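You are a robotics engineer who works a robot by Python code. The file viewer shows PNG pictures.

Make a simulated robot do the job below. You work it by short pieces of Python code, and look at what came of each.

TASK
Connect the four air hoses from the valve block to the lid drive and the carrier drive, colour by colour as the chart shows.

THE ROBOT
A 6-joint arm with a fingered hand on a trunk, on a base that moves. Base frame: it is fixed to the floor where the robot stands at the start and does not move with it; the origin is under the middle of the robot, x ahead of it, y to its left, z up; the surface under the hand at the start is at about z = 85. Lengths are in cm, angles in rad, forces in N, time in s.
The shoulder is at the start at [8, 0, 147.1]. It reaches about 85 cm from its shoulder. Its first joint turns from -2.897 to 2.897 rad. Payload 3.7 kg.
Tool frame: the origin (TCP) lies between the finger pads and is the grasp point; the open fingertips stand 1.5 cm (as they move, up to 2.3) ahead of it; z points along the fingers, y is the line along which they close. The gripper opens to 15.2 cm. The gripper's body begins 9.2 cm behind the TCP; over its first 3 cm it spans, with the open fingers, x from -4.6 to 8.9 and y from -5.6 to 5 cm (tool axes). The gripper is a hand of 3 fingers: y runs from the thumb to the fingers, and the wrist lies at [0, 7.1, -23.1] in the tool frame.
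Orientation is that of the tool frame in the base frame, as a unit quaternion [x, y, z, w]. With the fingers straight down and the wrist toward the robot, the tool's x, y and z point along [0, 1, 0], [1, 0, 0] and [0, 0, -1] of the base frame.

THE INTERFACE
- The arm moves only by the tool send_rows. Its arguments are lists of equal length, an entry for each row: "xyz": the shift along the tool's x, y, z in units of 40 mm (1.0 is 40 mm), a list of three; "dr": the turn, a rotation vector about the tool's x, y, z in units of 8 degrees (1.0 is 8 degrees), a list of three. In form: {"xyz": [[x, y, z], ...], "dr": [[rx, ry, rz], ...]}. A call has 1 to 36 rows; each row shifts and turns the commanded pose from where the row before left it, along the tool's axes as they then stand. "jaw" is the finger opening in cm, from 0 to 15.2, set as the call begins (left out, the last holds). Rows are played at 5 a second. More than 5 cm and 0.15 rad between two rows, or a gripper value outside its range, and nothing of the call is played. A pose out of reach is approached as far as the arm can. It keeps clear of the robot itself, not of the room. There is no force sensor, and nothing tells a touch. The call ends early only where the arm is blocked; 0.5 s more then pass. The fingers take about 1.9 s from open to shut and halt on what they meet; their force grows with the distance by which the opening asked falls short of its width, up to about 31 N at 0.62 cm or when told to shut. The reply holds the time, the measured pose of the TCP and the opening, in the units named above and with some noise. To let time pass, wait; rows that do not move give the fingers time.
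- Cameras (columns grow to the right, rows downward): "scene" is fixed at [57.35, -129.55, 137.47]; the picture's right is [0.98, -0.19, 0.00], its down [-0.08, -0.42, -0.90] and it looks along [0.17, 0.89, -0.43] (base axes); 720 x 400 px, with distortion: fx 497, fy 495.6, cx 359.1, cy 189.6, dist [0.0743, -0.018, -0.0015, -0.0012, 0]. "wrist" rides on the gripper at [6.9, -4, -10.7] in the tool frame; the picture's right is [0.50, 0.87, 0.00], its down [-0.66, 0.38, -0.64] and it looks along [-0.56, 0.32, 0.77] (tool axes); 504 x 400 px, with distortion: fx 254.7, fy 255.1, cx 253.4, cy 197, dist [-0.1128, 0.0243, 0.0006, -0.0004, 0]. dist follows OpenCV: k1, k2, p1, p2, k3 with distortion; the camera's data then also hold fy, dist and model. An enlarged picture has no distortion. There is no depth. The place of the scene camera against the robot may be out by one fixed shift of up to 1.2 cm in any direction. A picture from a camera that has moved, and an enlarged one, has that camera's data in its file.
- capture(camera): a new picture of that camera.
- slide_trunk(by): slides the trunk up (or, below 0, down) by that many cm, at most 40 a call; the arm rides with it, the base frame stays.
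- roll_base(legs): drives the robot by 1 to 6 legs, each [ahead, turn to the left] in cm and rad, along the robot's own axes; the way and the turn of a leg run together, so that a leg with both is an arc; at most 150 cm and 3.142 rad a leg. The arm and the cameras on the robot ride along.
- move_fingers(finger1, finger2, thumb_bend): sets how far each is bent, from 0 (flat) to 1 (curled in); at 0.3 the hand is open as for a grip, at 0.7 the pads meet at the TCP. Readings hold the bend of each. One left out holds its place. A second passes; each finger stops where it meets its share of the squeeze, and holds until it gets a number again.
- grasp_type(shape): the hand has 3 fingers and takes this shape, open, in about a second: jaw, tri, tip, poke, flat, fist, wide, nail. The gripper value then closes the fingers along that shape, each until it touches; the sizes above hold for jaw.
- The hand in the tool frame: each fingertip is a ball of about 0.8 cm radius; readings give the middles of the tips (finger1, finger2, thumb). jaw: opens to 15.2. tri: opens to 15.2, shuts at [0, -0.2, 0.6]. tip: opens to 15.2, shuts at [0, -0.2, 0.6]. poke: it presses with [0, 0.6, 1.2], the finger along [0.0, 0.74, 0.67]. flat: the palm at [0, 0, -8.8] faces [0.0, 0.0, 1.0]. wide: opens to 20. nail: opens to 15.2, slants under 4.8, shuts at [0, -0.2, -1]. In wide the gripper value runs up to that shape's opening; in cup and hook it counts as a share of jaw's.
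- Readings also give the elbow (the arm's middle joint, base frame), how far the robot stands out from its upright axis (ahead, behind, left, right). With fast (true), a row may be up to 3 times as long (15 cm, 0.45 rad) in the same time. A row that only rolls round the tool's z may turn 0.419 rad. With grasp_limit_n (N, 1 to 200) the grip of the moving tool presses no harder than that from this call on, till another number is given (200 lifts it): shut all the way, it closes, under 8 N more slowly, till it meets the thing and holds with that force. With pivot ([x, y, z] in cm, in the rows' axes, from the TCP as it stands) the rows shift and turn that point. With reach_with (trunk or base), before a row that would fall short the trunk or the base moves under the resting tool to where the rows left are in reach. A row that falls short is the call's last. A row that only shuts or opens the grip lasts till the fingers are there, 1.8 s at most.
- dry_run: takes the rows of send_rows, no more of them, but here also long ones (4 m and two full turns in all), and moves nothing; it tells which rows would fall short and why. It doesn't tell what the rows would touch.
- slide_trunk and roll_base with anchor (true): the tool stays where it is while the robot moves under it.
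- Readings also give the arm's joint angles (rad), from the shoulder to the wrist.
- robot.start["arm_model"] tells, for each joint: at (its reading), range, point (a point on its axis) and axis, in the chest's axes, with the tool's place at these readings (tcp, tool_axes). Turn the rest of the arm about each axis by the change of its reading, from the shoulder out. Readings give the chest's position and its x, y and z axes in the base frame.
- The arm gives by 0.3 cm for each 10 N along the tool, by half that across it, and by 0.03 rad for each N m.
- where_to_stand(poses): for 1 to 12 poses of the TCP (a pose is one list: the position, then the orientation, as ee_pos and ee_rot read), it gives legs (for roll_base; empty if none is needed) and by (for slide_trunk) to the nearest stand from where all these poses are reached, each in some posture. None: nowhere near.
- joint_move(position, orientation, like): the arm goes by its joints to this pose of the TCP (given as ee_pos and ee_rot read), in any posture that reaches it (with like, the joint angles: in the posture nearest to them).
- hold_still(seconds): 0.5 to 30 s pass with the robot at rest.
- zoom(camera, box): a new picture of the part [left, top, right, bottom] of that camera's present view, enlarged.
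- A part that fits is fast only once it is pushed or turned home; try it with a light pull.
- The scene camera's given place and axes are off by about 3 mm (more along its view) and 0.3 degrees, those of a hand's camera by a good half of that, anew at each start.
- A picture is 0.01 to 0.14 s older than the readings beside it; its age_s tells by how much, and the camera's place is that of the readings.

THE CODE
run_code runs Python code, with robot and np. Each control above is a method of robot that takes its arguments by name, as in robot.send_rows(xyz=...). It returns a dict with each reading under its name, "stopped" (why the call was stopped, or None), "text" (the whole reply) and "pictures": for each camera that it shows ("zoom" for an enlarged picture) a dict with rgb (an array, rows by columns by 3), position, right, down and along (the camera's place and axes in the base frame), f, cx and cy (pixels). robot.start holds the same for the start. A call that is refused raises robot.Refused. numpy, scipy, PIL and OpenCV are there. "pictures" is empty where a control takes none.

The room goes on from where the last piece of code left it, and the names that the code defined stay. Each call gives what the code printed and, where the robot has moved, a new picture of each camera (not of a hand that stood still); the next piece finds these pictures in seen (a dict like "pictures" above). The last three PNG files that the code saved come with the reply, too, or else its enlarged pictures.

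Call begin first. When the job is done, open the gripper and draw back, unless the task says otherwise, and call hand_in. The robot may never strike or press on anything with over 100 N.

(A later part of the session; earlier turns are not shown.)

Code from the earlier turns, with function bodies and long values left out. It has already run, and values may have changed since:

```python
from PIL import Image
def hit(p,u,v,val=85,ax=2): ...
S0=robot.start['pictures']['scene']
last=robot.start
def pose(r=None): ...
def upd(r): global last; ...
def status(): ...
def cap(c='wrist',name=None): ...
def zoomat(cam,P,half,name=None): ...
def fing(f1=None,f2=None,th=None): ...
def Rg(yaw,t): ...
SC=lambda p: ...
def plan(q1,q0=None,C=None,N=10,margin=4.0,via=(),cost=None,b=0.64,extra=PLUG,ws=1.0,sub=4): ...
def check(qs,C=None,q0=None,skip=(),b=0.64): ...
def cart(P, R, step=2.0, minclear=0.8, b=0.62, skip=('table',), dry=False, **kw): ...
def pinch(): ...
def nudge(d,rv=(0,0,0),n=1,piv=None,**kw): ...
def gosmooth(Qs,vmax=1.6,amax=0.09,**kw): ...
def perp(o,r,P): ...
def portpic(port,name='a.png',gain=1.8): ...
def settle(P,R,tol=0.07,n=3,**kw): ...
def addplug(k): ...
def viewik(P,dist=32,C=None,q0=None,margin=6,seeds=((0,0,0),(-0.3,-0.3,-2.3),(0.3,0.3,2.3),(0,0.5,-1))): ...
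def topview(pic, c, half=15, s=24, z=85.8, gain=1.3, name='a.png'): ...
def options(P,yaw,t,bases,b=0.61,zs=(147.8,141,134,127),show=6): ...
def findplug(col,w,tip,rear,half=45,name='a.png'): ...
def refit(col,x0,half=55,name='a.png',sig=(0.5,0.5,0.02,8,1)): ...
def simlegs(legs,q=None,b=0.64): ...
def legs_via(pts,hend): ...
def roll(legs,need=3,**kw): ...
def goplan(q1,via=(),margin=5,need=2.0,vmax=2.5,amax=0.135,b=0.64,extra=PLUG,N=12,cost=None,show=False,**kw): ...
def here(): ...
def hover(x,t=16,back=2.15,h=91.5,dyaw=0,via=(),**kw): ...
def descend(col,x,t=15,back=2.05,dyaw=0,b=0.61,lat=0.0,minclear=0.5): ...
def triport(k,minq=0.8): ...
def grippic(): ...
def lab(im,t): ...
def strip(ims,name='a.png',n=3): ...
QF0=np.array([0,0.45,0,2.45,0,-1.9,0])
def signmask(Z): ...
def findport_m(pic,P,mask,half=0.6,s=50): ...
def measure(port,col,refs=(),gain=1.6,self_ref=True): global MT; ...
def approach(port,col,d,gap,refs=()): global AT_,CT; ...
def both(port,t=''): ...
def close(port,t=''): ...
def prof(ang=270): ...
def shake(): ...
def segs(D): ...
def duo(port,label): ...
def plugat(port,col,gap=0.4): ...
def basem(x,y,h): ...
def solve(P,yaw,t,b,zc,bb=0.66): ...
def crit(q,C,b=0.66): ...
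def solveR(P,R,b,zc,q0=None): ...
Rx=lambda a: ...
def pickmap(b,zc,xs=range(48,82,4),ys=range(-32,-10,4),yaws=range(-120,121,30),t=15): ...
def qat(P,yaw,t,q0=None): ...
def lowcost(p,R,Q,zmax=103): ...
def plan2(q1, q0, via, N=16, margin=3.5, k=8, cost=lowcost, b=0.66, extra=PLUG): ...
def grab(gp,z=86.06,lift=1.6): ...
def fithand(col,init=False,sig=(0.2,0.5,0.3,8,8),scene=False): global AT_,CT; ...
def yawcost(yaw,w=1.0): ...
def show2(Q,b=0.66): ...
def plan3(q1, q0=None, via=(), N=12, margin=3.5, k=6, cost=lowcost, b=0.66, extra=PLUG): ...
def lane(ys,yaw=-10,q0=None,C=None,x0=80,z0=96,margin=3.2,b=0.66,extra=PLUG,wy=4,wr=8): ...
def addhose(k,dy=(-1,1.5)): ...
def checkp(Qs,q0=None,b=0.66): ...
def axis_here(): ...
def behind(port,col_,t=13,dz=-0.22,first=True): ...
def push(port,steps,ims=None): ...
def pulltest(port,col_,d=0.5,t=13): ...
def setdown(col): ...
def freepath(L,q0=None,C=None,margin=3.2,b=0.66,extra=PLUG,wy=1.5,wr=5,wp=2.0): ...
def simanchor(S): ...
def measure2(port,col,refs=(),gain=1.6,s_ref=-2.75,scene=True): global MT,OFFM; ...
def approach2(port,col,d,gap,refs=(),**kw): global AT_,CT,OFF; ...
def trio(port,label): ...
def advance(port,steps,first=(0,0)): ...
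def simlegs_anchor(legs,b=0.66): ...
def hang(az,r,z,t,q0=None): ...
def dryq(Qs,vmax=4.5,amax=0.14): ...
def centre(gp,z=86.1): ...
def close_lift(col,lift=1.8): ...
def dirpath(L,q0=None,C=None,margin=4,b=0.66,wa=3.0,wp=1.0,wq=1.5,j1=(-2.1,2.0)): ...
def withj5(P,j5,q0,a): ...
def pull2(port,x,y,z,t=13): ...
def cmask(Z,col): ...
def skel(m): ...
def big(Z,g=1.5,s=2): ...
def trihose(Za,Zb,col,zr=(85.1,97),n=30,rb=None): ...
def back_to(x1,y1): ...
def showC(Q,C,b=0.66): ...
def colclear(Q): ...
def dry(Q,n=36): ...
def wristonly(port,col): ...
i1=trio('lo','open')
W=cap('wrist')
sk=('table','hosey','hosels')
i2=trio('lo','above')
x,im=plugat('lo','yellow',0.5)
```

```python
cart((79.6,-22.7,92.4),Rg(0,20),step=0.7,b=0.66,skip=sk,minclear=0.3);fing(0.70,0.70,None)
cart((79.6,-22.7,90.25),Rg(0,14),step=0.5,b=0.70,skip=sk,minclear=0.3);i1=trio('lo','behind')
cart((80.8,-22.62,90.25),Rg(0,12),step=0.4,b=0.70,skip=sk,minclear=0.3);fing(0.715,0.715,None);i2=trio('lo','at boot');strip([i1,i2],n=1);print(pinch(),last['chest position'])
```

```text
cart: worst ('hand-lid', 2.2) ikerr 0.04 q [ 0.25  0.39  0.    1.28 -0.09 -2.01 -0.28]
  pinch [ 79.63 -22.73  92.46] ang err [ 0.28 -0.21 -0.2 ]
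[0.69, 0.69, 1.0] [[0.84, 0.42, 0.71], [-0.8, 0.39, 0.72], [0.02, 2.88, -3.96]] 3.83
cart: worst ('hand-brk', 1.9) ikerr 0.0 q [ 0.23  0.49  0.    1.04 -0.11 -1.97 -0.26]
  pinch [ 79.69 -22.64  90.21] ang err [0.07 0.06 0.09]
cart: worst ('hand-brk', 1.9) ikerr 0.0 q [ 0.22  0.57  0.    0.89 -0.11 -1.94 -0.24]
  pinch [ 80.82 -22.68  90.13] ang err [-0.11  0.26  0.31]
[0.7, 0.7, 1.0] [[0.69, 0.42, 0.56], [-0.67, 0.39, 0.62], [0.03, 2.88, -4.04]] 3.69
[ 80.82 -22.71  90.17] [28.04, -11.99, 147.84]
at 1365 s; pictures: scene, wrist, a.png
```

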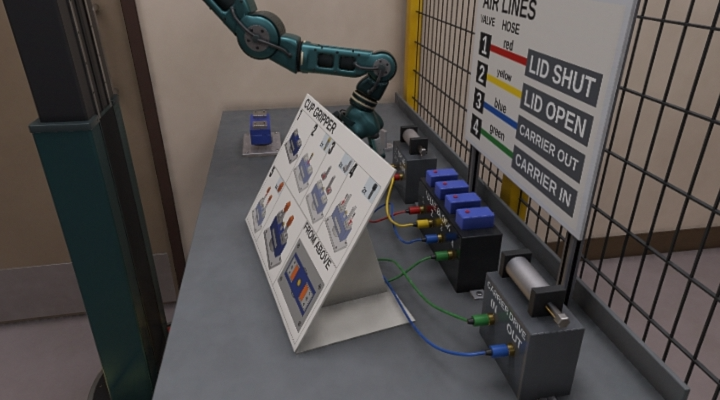

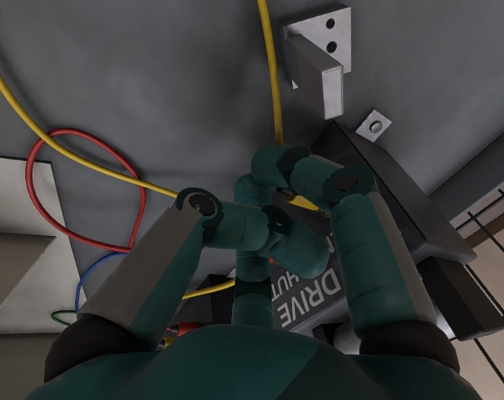

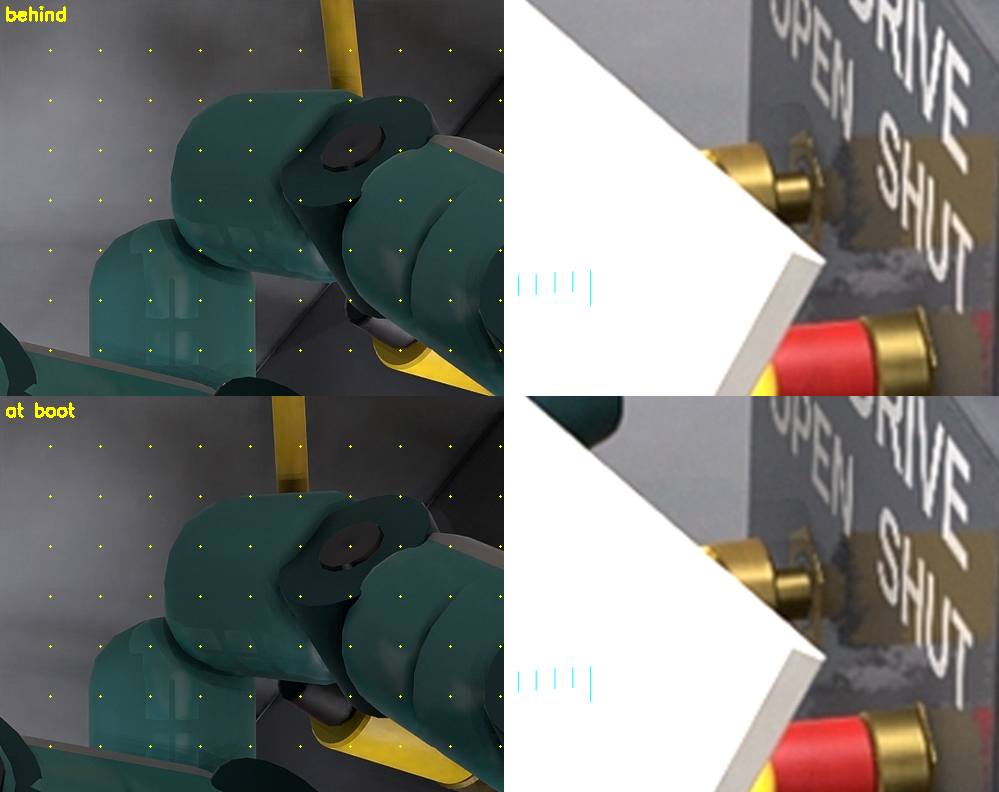

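```python
ims=push('lo',(0.6,0.5,0.45))
```

```text
push 0.6 [ 81.42 -22.63  90.28] [[0.69, 0.42, 0.56], [-0.67, 0.39, 0.62]] [28.03, -11.99, 147.84] j4 0.838
push 0.5 [ 81.61 -22.62  90.29] [[0.56, 0.3, 0.52], [-0.6, 0.3, 0.46]] [27.69, -11.92, 147.83] j4 0.799
push 0.45 [ 81.59 -22.64  90.24] [[0.56, 0.3, 0.52], [-0.6, 0.3, 0.46]] [27.82, -11.95, 147.7] j4 0.766
at 1367 s; pictures: scene, wrist, a.png
```

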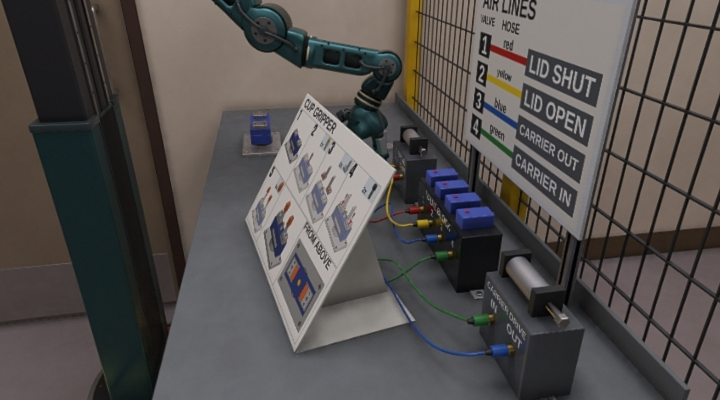

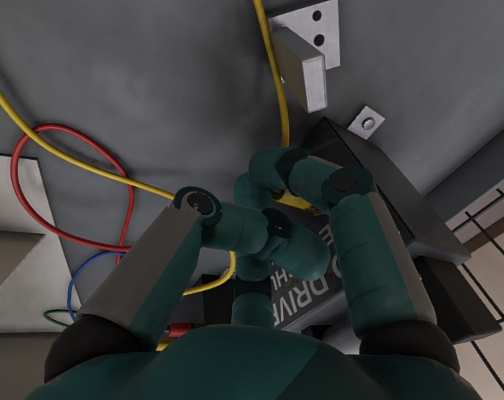

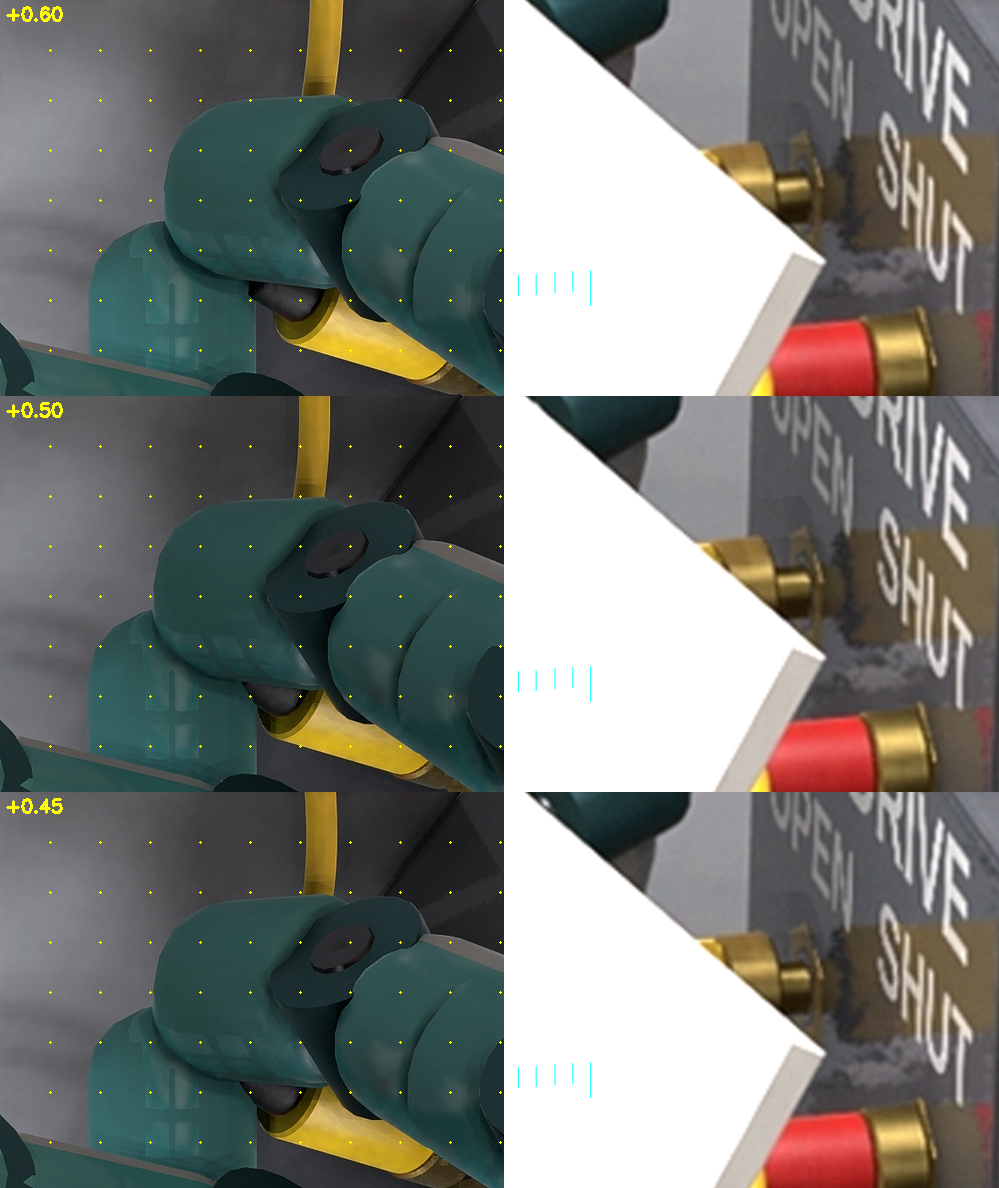

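```python
ims=push('lo',(0.4,))
```

```text
push 0.4 [ 82.21 -22.54  90.28] [[0.59, 0.41, 0.42], [-0.5, 0.26, 0.47]] [27.87, -11.94, 147.7] j4 0.716
at 1368 s; pictures: scene, wrist, a.png
```

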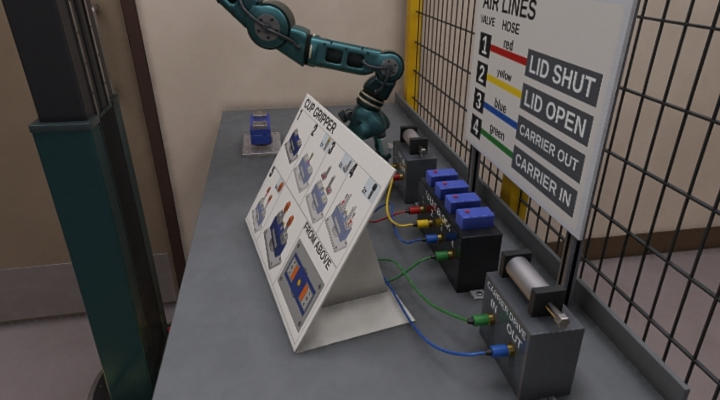

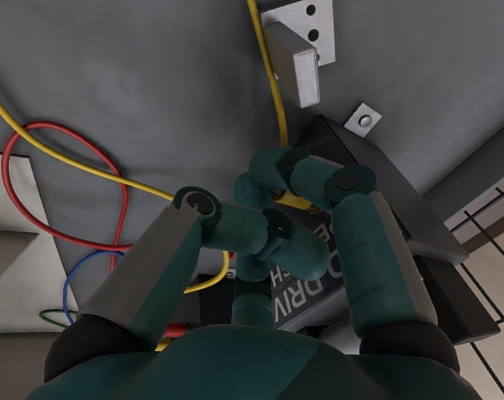

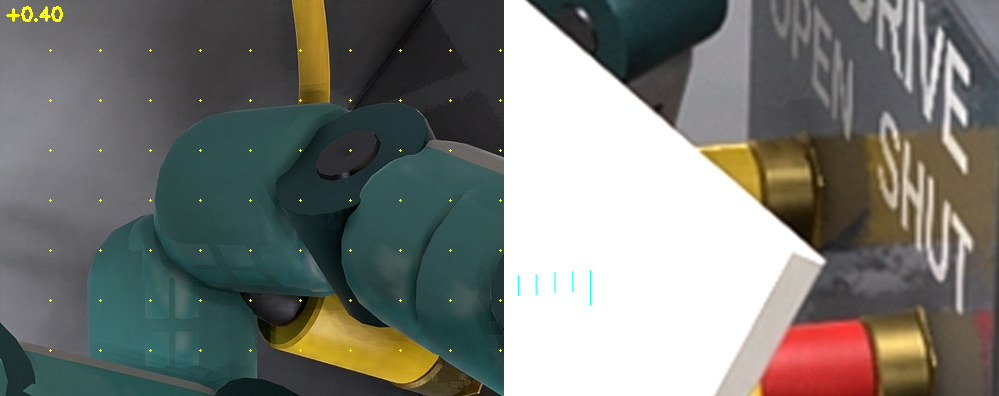

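```python
nudge((-1.2,0,0),n=2);print(pinch())
cart((80.4,-22.65,90.4),Rg(0,13),step=0.5,b=0.70,skip=sk,minclear=0.3)
cart((80.6,-22.65,92.6),Rg(0,19),step=0.6,b=0.70,skip=sk,minclear=0.3);fing(0.635,0.635,None)
cart((83.2,-22.6,92.4),Rg(0,14),step=0.7,b=0.635,skip=sk,minclear=0.3)
cart((83.45,-22.6,90.7),Rg(0,13),step=0.6,b=0.635,skip=sk,minclear=0.2);i0=trio('lo','round')
nudge((0,0,0),grasp_limit_n=7);fing(0.69,0.69,None);c0=np.array(last['chest position']);p0=pinch()
nudge((-0.4,0,0),n=3);print('pull: pinch moved',pinch()-p0,'chest',np.array(last['chest position'])-c0);i1=trio('lo','pull')
fing(0.635,0.635,None);nudge((0,0,0.5),n=1,grasp_limit_n=200)
cart((82.6,-22.6,93.2),Rg(0,16),step=0.7,b=0.635,skip=sk,minclear=0.2);i2=trio('lo','clear');strip([i0,i1,i2],n=1)
```

```text
[ 81.48 -22.73  90.35]
cart: worst ('hand-brk', 2.0) ikerr 0.0 q [ 0.23  0.54  0.    0.95 -0.11 -1.95 -0.25]
  pinch [ 80.41 -22.58  90.33] ang err [-0.04 -0.34  0.32]
cart: worst ('hand-brk', 2.2) ikerr 0.0 q [ 0.24  0.44  0.    1.21 -0.1  -2.01 -0.27]
  pinch [ 80.54 -22.61  92.73] ang err [ 0.04  0.04 -0.24]
[0.63, 0.63, 1.0] [[1.76, 1.12, 0.63], [-1.82, 1.12, 0.52], [-0.03, 3.02, -4.01]] 3.81
cart: worst ('hand-lid', 0.9) ikerr 0.0 q [ 0.22  0.62  0.    0.88 -0.1  -1.95 -0.24]
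  pinch [ 83.4  -22.71  92.36] ang err [ 0.02  0.29 -0.16]
cart: worst ('hand-lid', 0.6) ikerr 0.0 q [ 0.21  0.68  0.    0.71 -0.1  -1.85 -0.22]
  pinch [ 83.34 -22.55  90.76] ang err [-0.01 -0.17  0.08]
[0.66, 0.65, 1.0] [[1.4, 0.84, 0.71], [-1.53, 0.84, 0.75], [-0.1, 2.89, -4.01]] 3.84
pull: pinch moved [-0.4   0.06 -0.1 ] chest [0.01 0.01 0.  ]
[0.62, 0.63, 1.0] [[1.92, 1.12, 0.83], [-1.81, 0.99, 0.64], [0.03, 2.87, -3.85]] 3.9
cart: worst ('hand-lid', 1.2) ikerr 0.0 q [ 0.22  0.56  0.    1.03 -0.1  -2.   -0.25]
  pinch [ 82.6  -22.6   93.26] ang err [ 0.07 -0.15  0.09]
at 1381 s; pictures: scene, wrist, a.png
```

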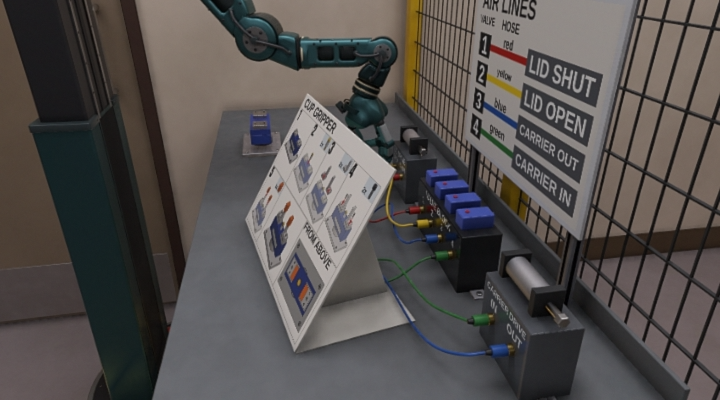

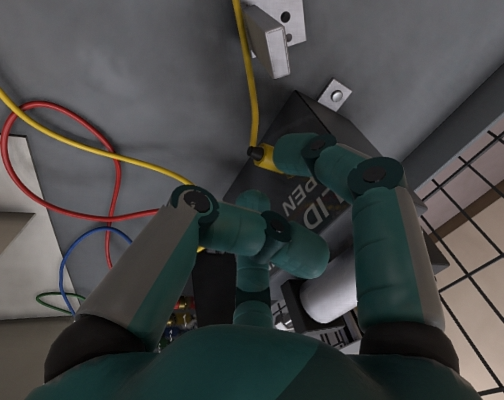

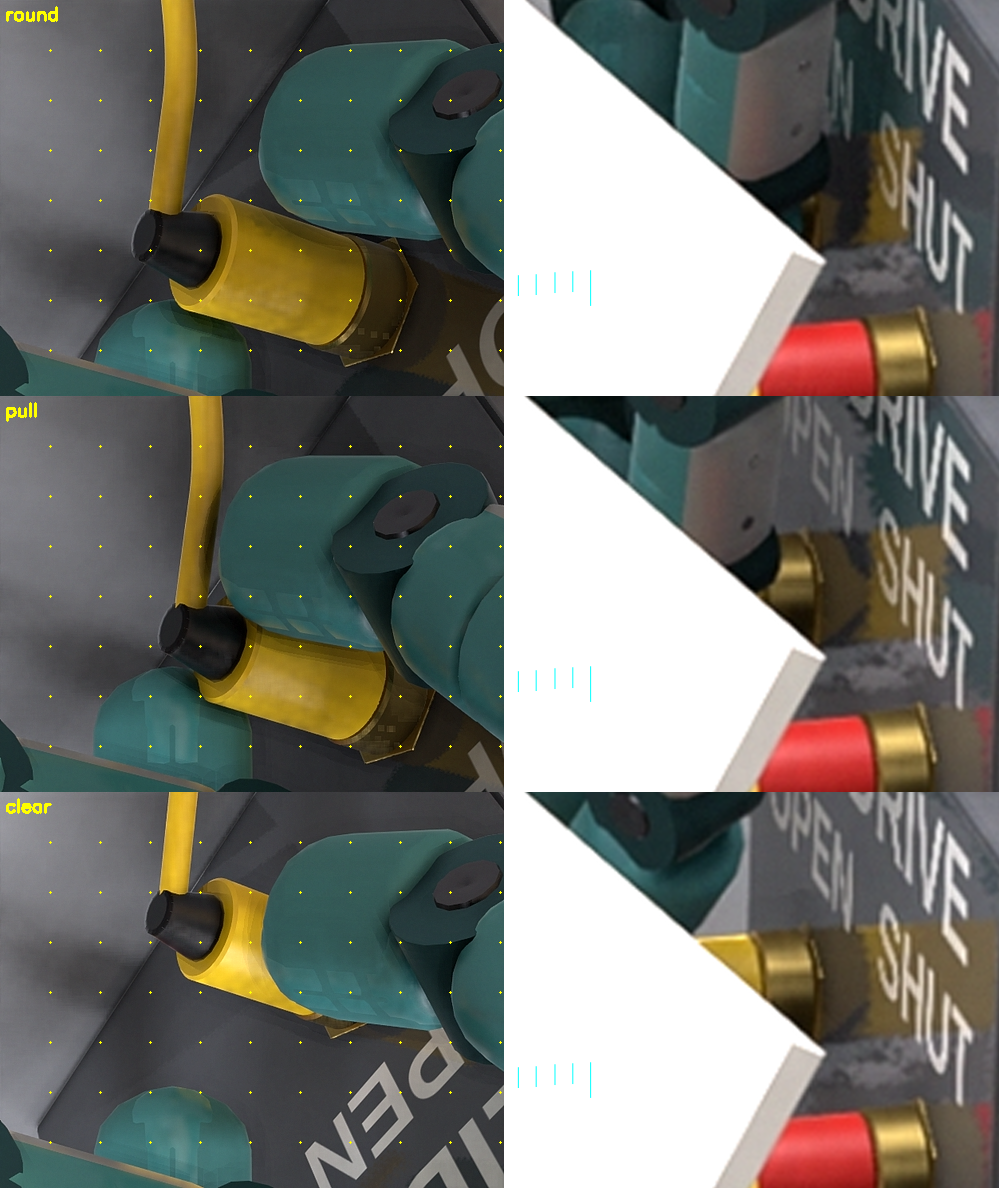

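```python
addplug('lo');fing(0.66,0.66,None)
Qo=freepath([((81,-22.3,95.5),0),((79,-21.5,99),0),((76,-20,104),0),((74,-18,110),0)],wp=1.0,margin=3);m=check(Qo,b=0.66,skip=('table',))
if m>1:gosmooth(Qo,vmax=1.3,amax=0.08)
qv=viewik((70,-12,87),dist=40);goplan(qv,b=0.66,margin=6);W8=cap('wrist');topview(W8,(72,-12),half=20,s=20,z=85.3,name='b.png')
```

```text
[0.66, 0.66, 1.0] [[1.42, 0.72, 0.61], [-1.44, 0.79, 0.7], [-0.02, 2.85, -4.06]] 3.71
min clear [('hand-pluglo', 1.3), ('hand-lid', 2.1), ('hand-hosey', 2.1), ('hand-brk', 3.2), ('hand-plugls', 3.4)]
22 rows
p [ 72.86 -18.11 109.5 ] z [ 0.84  0.01 -0.53] x [-0.01  1.   -0.01] open 3.72 q [ 0.28 -0.1   0.    2.38  0.09 -1.98 -0.26] base [27.44, -11.9, -0.005] chest z 147.75
0.6 [ 0.38  0.02  0.    2.53  0.94 -1.97  2.21] cam [ 70. -13. 125.] [('hand-lever', 10.2), ('hand-sign', 13.7)]
0.6 [ 0.38  0.02  0.    2.53  0.94 -1.97  2.21] cam [ 70. -13. 125.] [('hand-lever', 10.2), ('hand-sign', 13.7)]
0.7 [-0.48  0.31  0.    2.18 -0.94 -1.97 -2.77] cam [ 70. -12. 126.] [('hand-lever', 10.2), ('arm-lever', 16.3)]
min clear [('hand-sign', 7.6), ('hand-lever', 9.5), ('arm-sign', 12.4), ('hand-wbox', 15.0), ('hand-lidc', 15.1)]
23 rows
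p [ 65.75 -13.04 112.51] z [ 0.29  0.04 -0.96] x [ 0.86 -0.45  0.24] open 3.72 q [ 0.38  0.02  0.    2.52  0.94 -1.97  2.2 ] base [27.44, -11.9, -0.005] chest z 147.75
at 1391 s; pictures: scene, wrist, b.png
```

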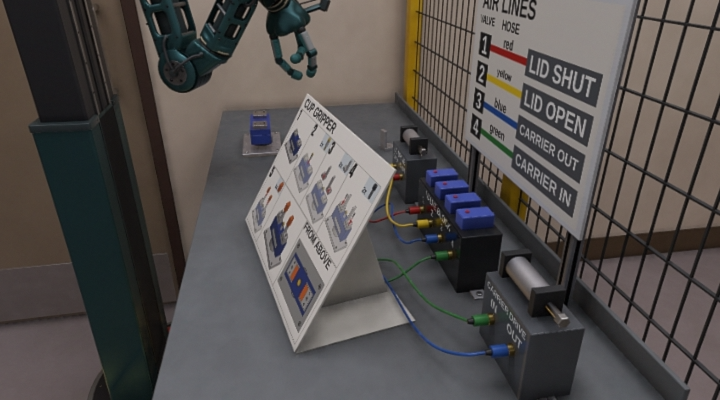

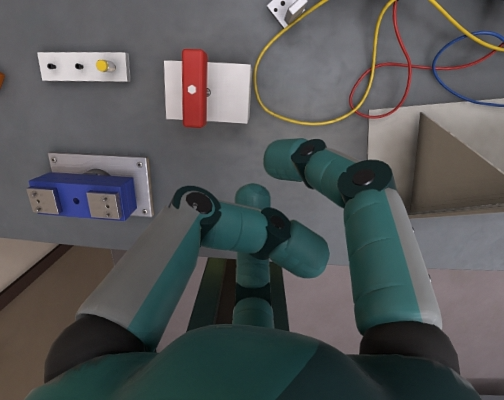

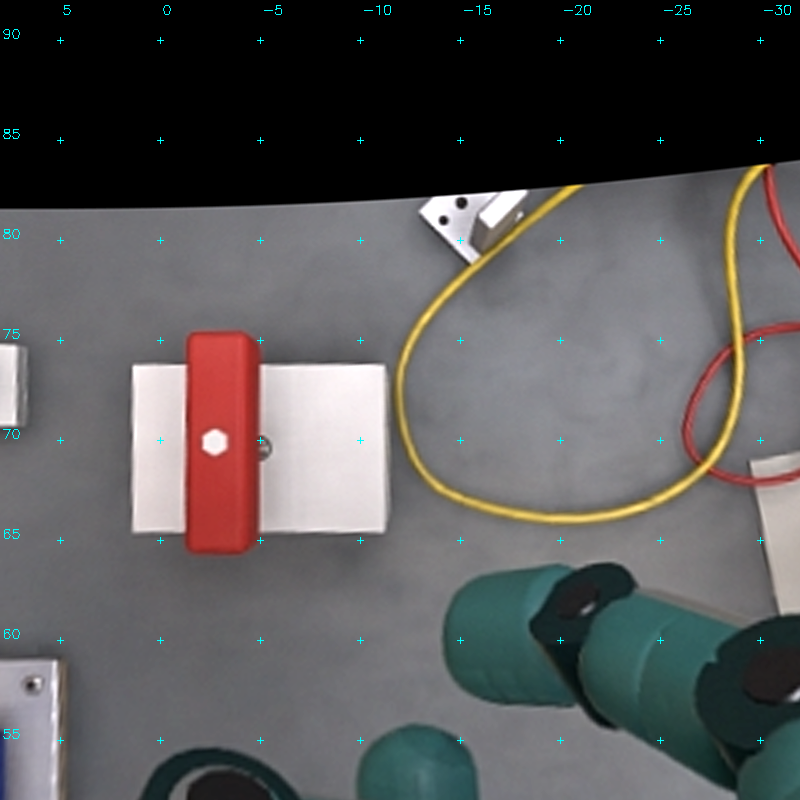

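```python
Qo=plan(np.array([0.28,0.0,0,2.3,0.09,-1.97,-0.26]),margin=6,N=10,b=0.66);m=check(Qo[1:],b=0.66);Qo[:,5]=np.maximum(Qo[:,5],-1.995)
if m>3:gosmooth(Qo[1:],vmax=2.2,amax=0.12)
Zl=zoomat('wrist',np.array([83,-26,90.]),55);Image.fromarray(big(Zl,1.4,1.6)).save('a.png')
S=cap('scene');Image.fromarray(np.vstack([S0['rgb'],S['rgb']])).save('b.png')
Z1=SC(zoomat('scene',np.array([83,-53,91.]),42));Z2=SC(zoomat('scene',np.array([83,-81,91.]),42));Image.fromarray(np.vstack([big(Z1,1.4,1.3),big(Z2,1.4,1.3)])).save('c.png')
```

```text
min clear [('hand-sign', 8.0), ('hand-lever', 9.8), ('arm-sign', 11.3), ('hand-lidc', 13.1), ('hand-wbox', 16.1)]
25 rows
p [ 76.65 -19.3  110.62] z [ 0.86  0.01 -0.5 ] x [-0.02  1.   -0.02] open 3.75 q [ 0.28 -0.    0.    2.3   0.09 -1.96 -0.26] base [27.44, -11.9, -0.005] chest z 147.75
at 1397 s; pictures: scene, wrist, a.png, b.png, c.png
```

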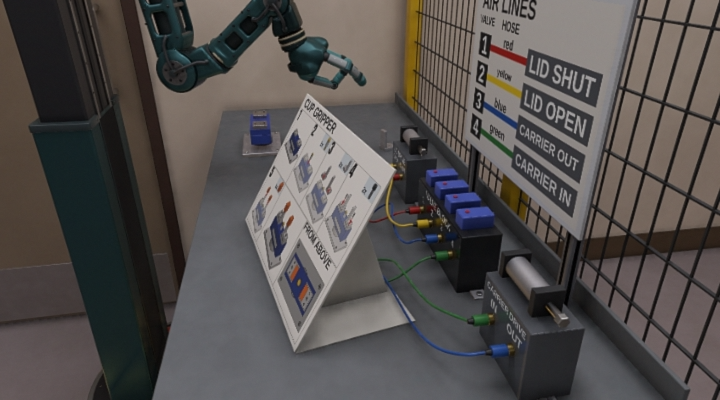

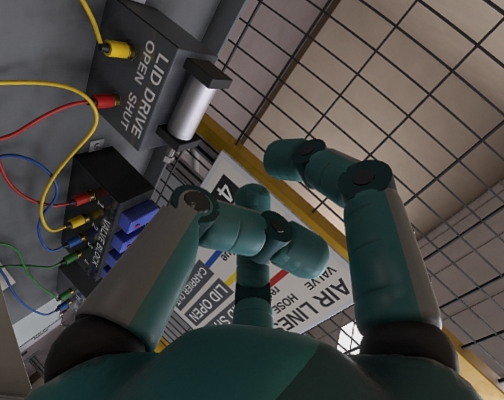

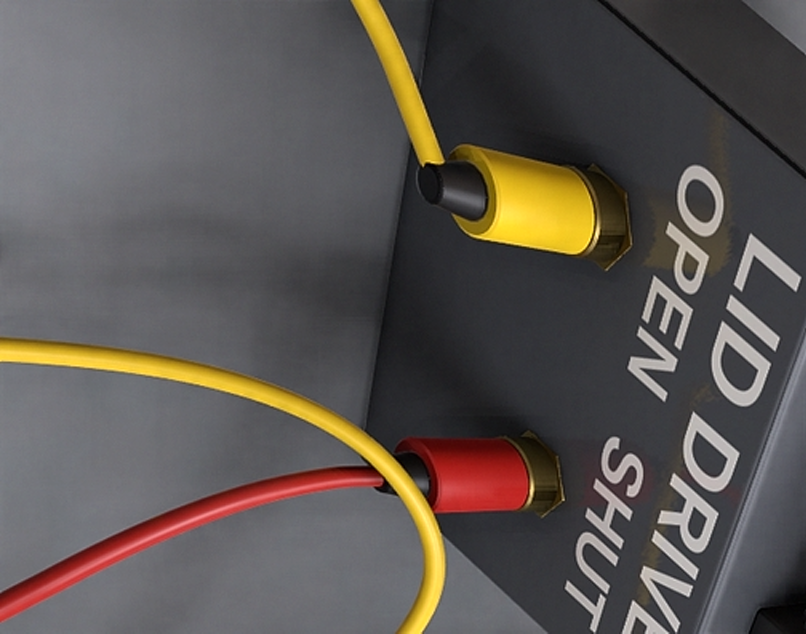

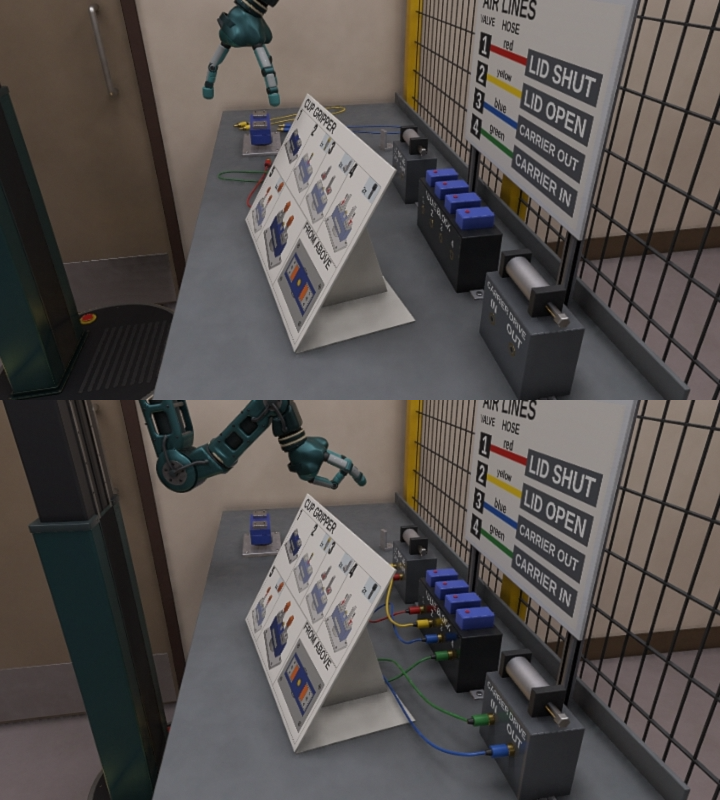

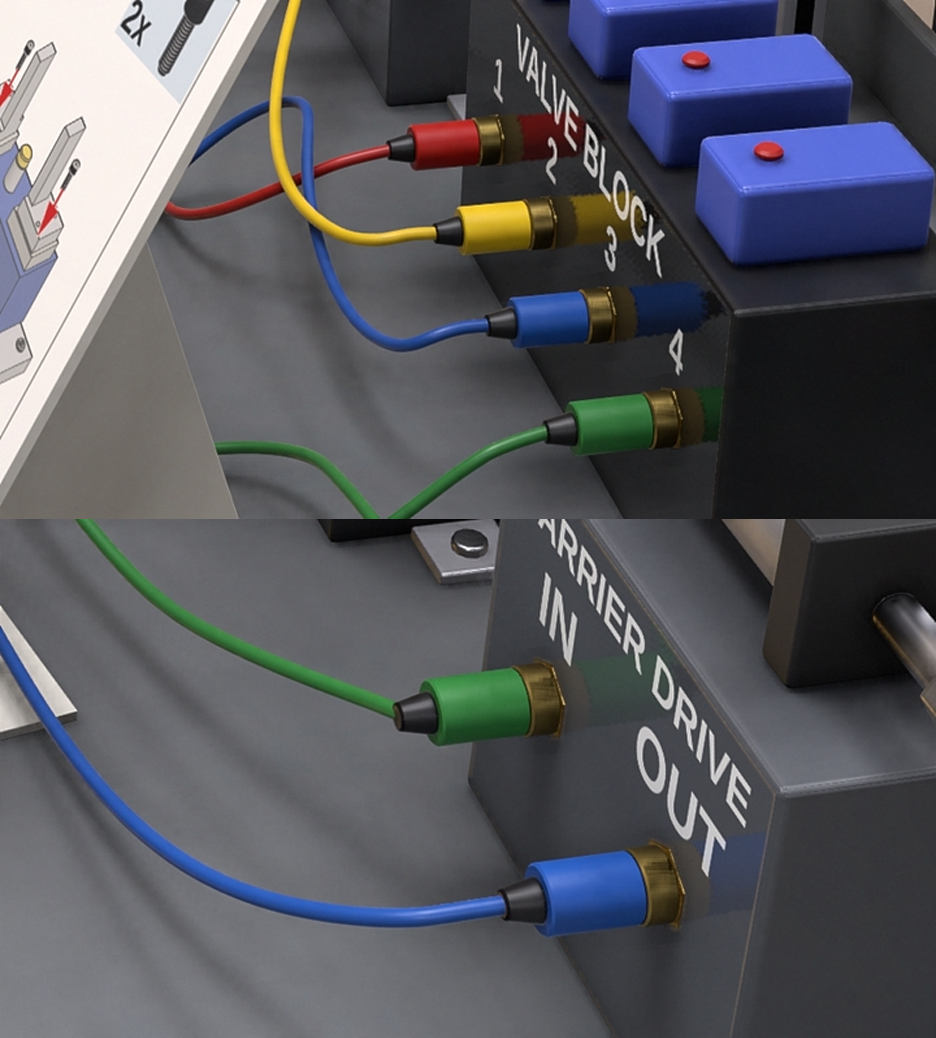

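```python
Qf=plan(QF0,margin=6,N=10,b=0.66);m=check(Qf[1:],b=0.66);Qf[:,5]=np.maximum(Qf[:,5],-1.995)
if m>4:
    gosmooth(Qf[1:],vmax=2.5,amax=0.135);roll([[-17.,0.]],need=2)
    upd(robot.grasp_type(shape='jaw'));upd(robot.send_rows(xyz=[[0,0,0]],dr=[[0,0,0]],jaw=15.2));upd(robot.hold_still(seconds=5));status()
Z1=SC(zoomat('scene',np.array([83,-53,91.]),42));Z2=SC(zoomat('scene',np.array([83,-81,91.]),42));Z3=SC(zoomat('scene',np.array([84,-26,91.]),33))
Image.fromarray(np.vstack([big(Z1,1.4,1),big(Z2,1.4,1),big(Z3,1.4,1)])).save('c.png')
```

```text
min clear [('hand-sign', 8.7), ('hand-lever', 10.3), ('arm-sign', 11.8), ('hand-lidc', 13.3), ('arm-lever', 14.8)]
19 rows
p [ 87.41 -12.52 139.02] z [ 0.99 -0.01  0.13] x [0.01 1.   0.01] open 3.75 q [ 0.01  0.46  0.    2.45  0.01 -1.91  0.01] base [27.44, -11.9, -0.005] chest z 147.75
end 10.4 -11.8 -0.005 arm ('arm-lever', 16.4) column-table 18.6 base 31.3
p [ 70.38 -12.48 138.97] z [ 0.99 -0.01  0.12] x [0.01 1.   0.01] open 3.75 q [ 0.01  0.45  0.    2.45  0.01 -1.91  0.01] base [11.01, -12.11, -0.007] chest z 147.74
p [ 70.49 -12.51 139.03] z [ 0.99 -0.01  0.12] x [0.01 1.   0.01] open 15.18 q [ 0.01  0.45  0.    2.45  0.01 -1.91  0.01] base [11.01, -12.11, -0.007] chest z 147.69
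at 1410 s; pictures: scene, wrist, c.png
```

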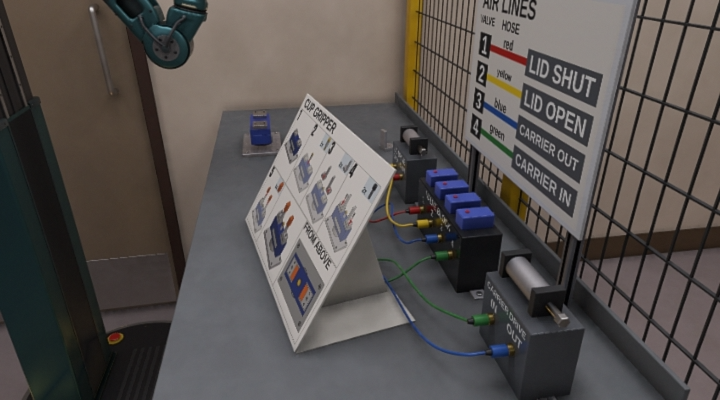

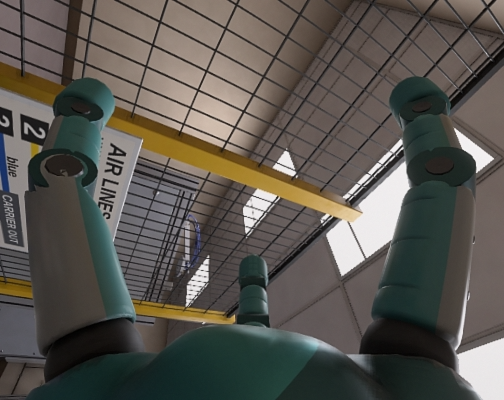

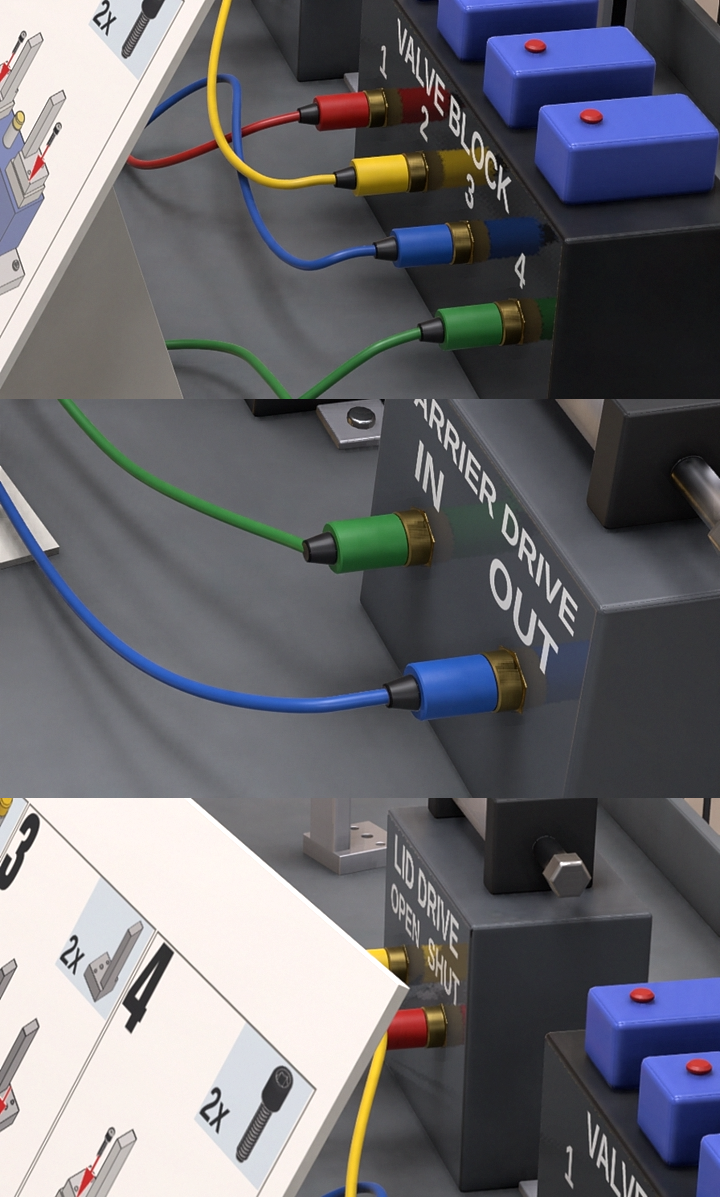

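Request:
hand_in()

```text
Handed in.
```

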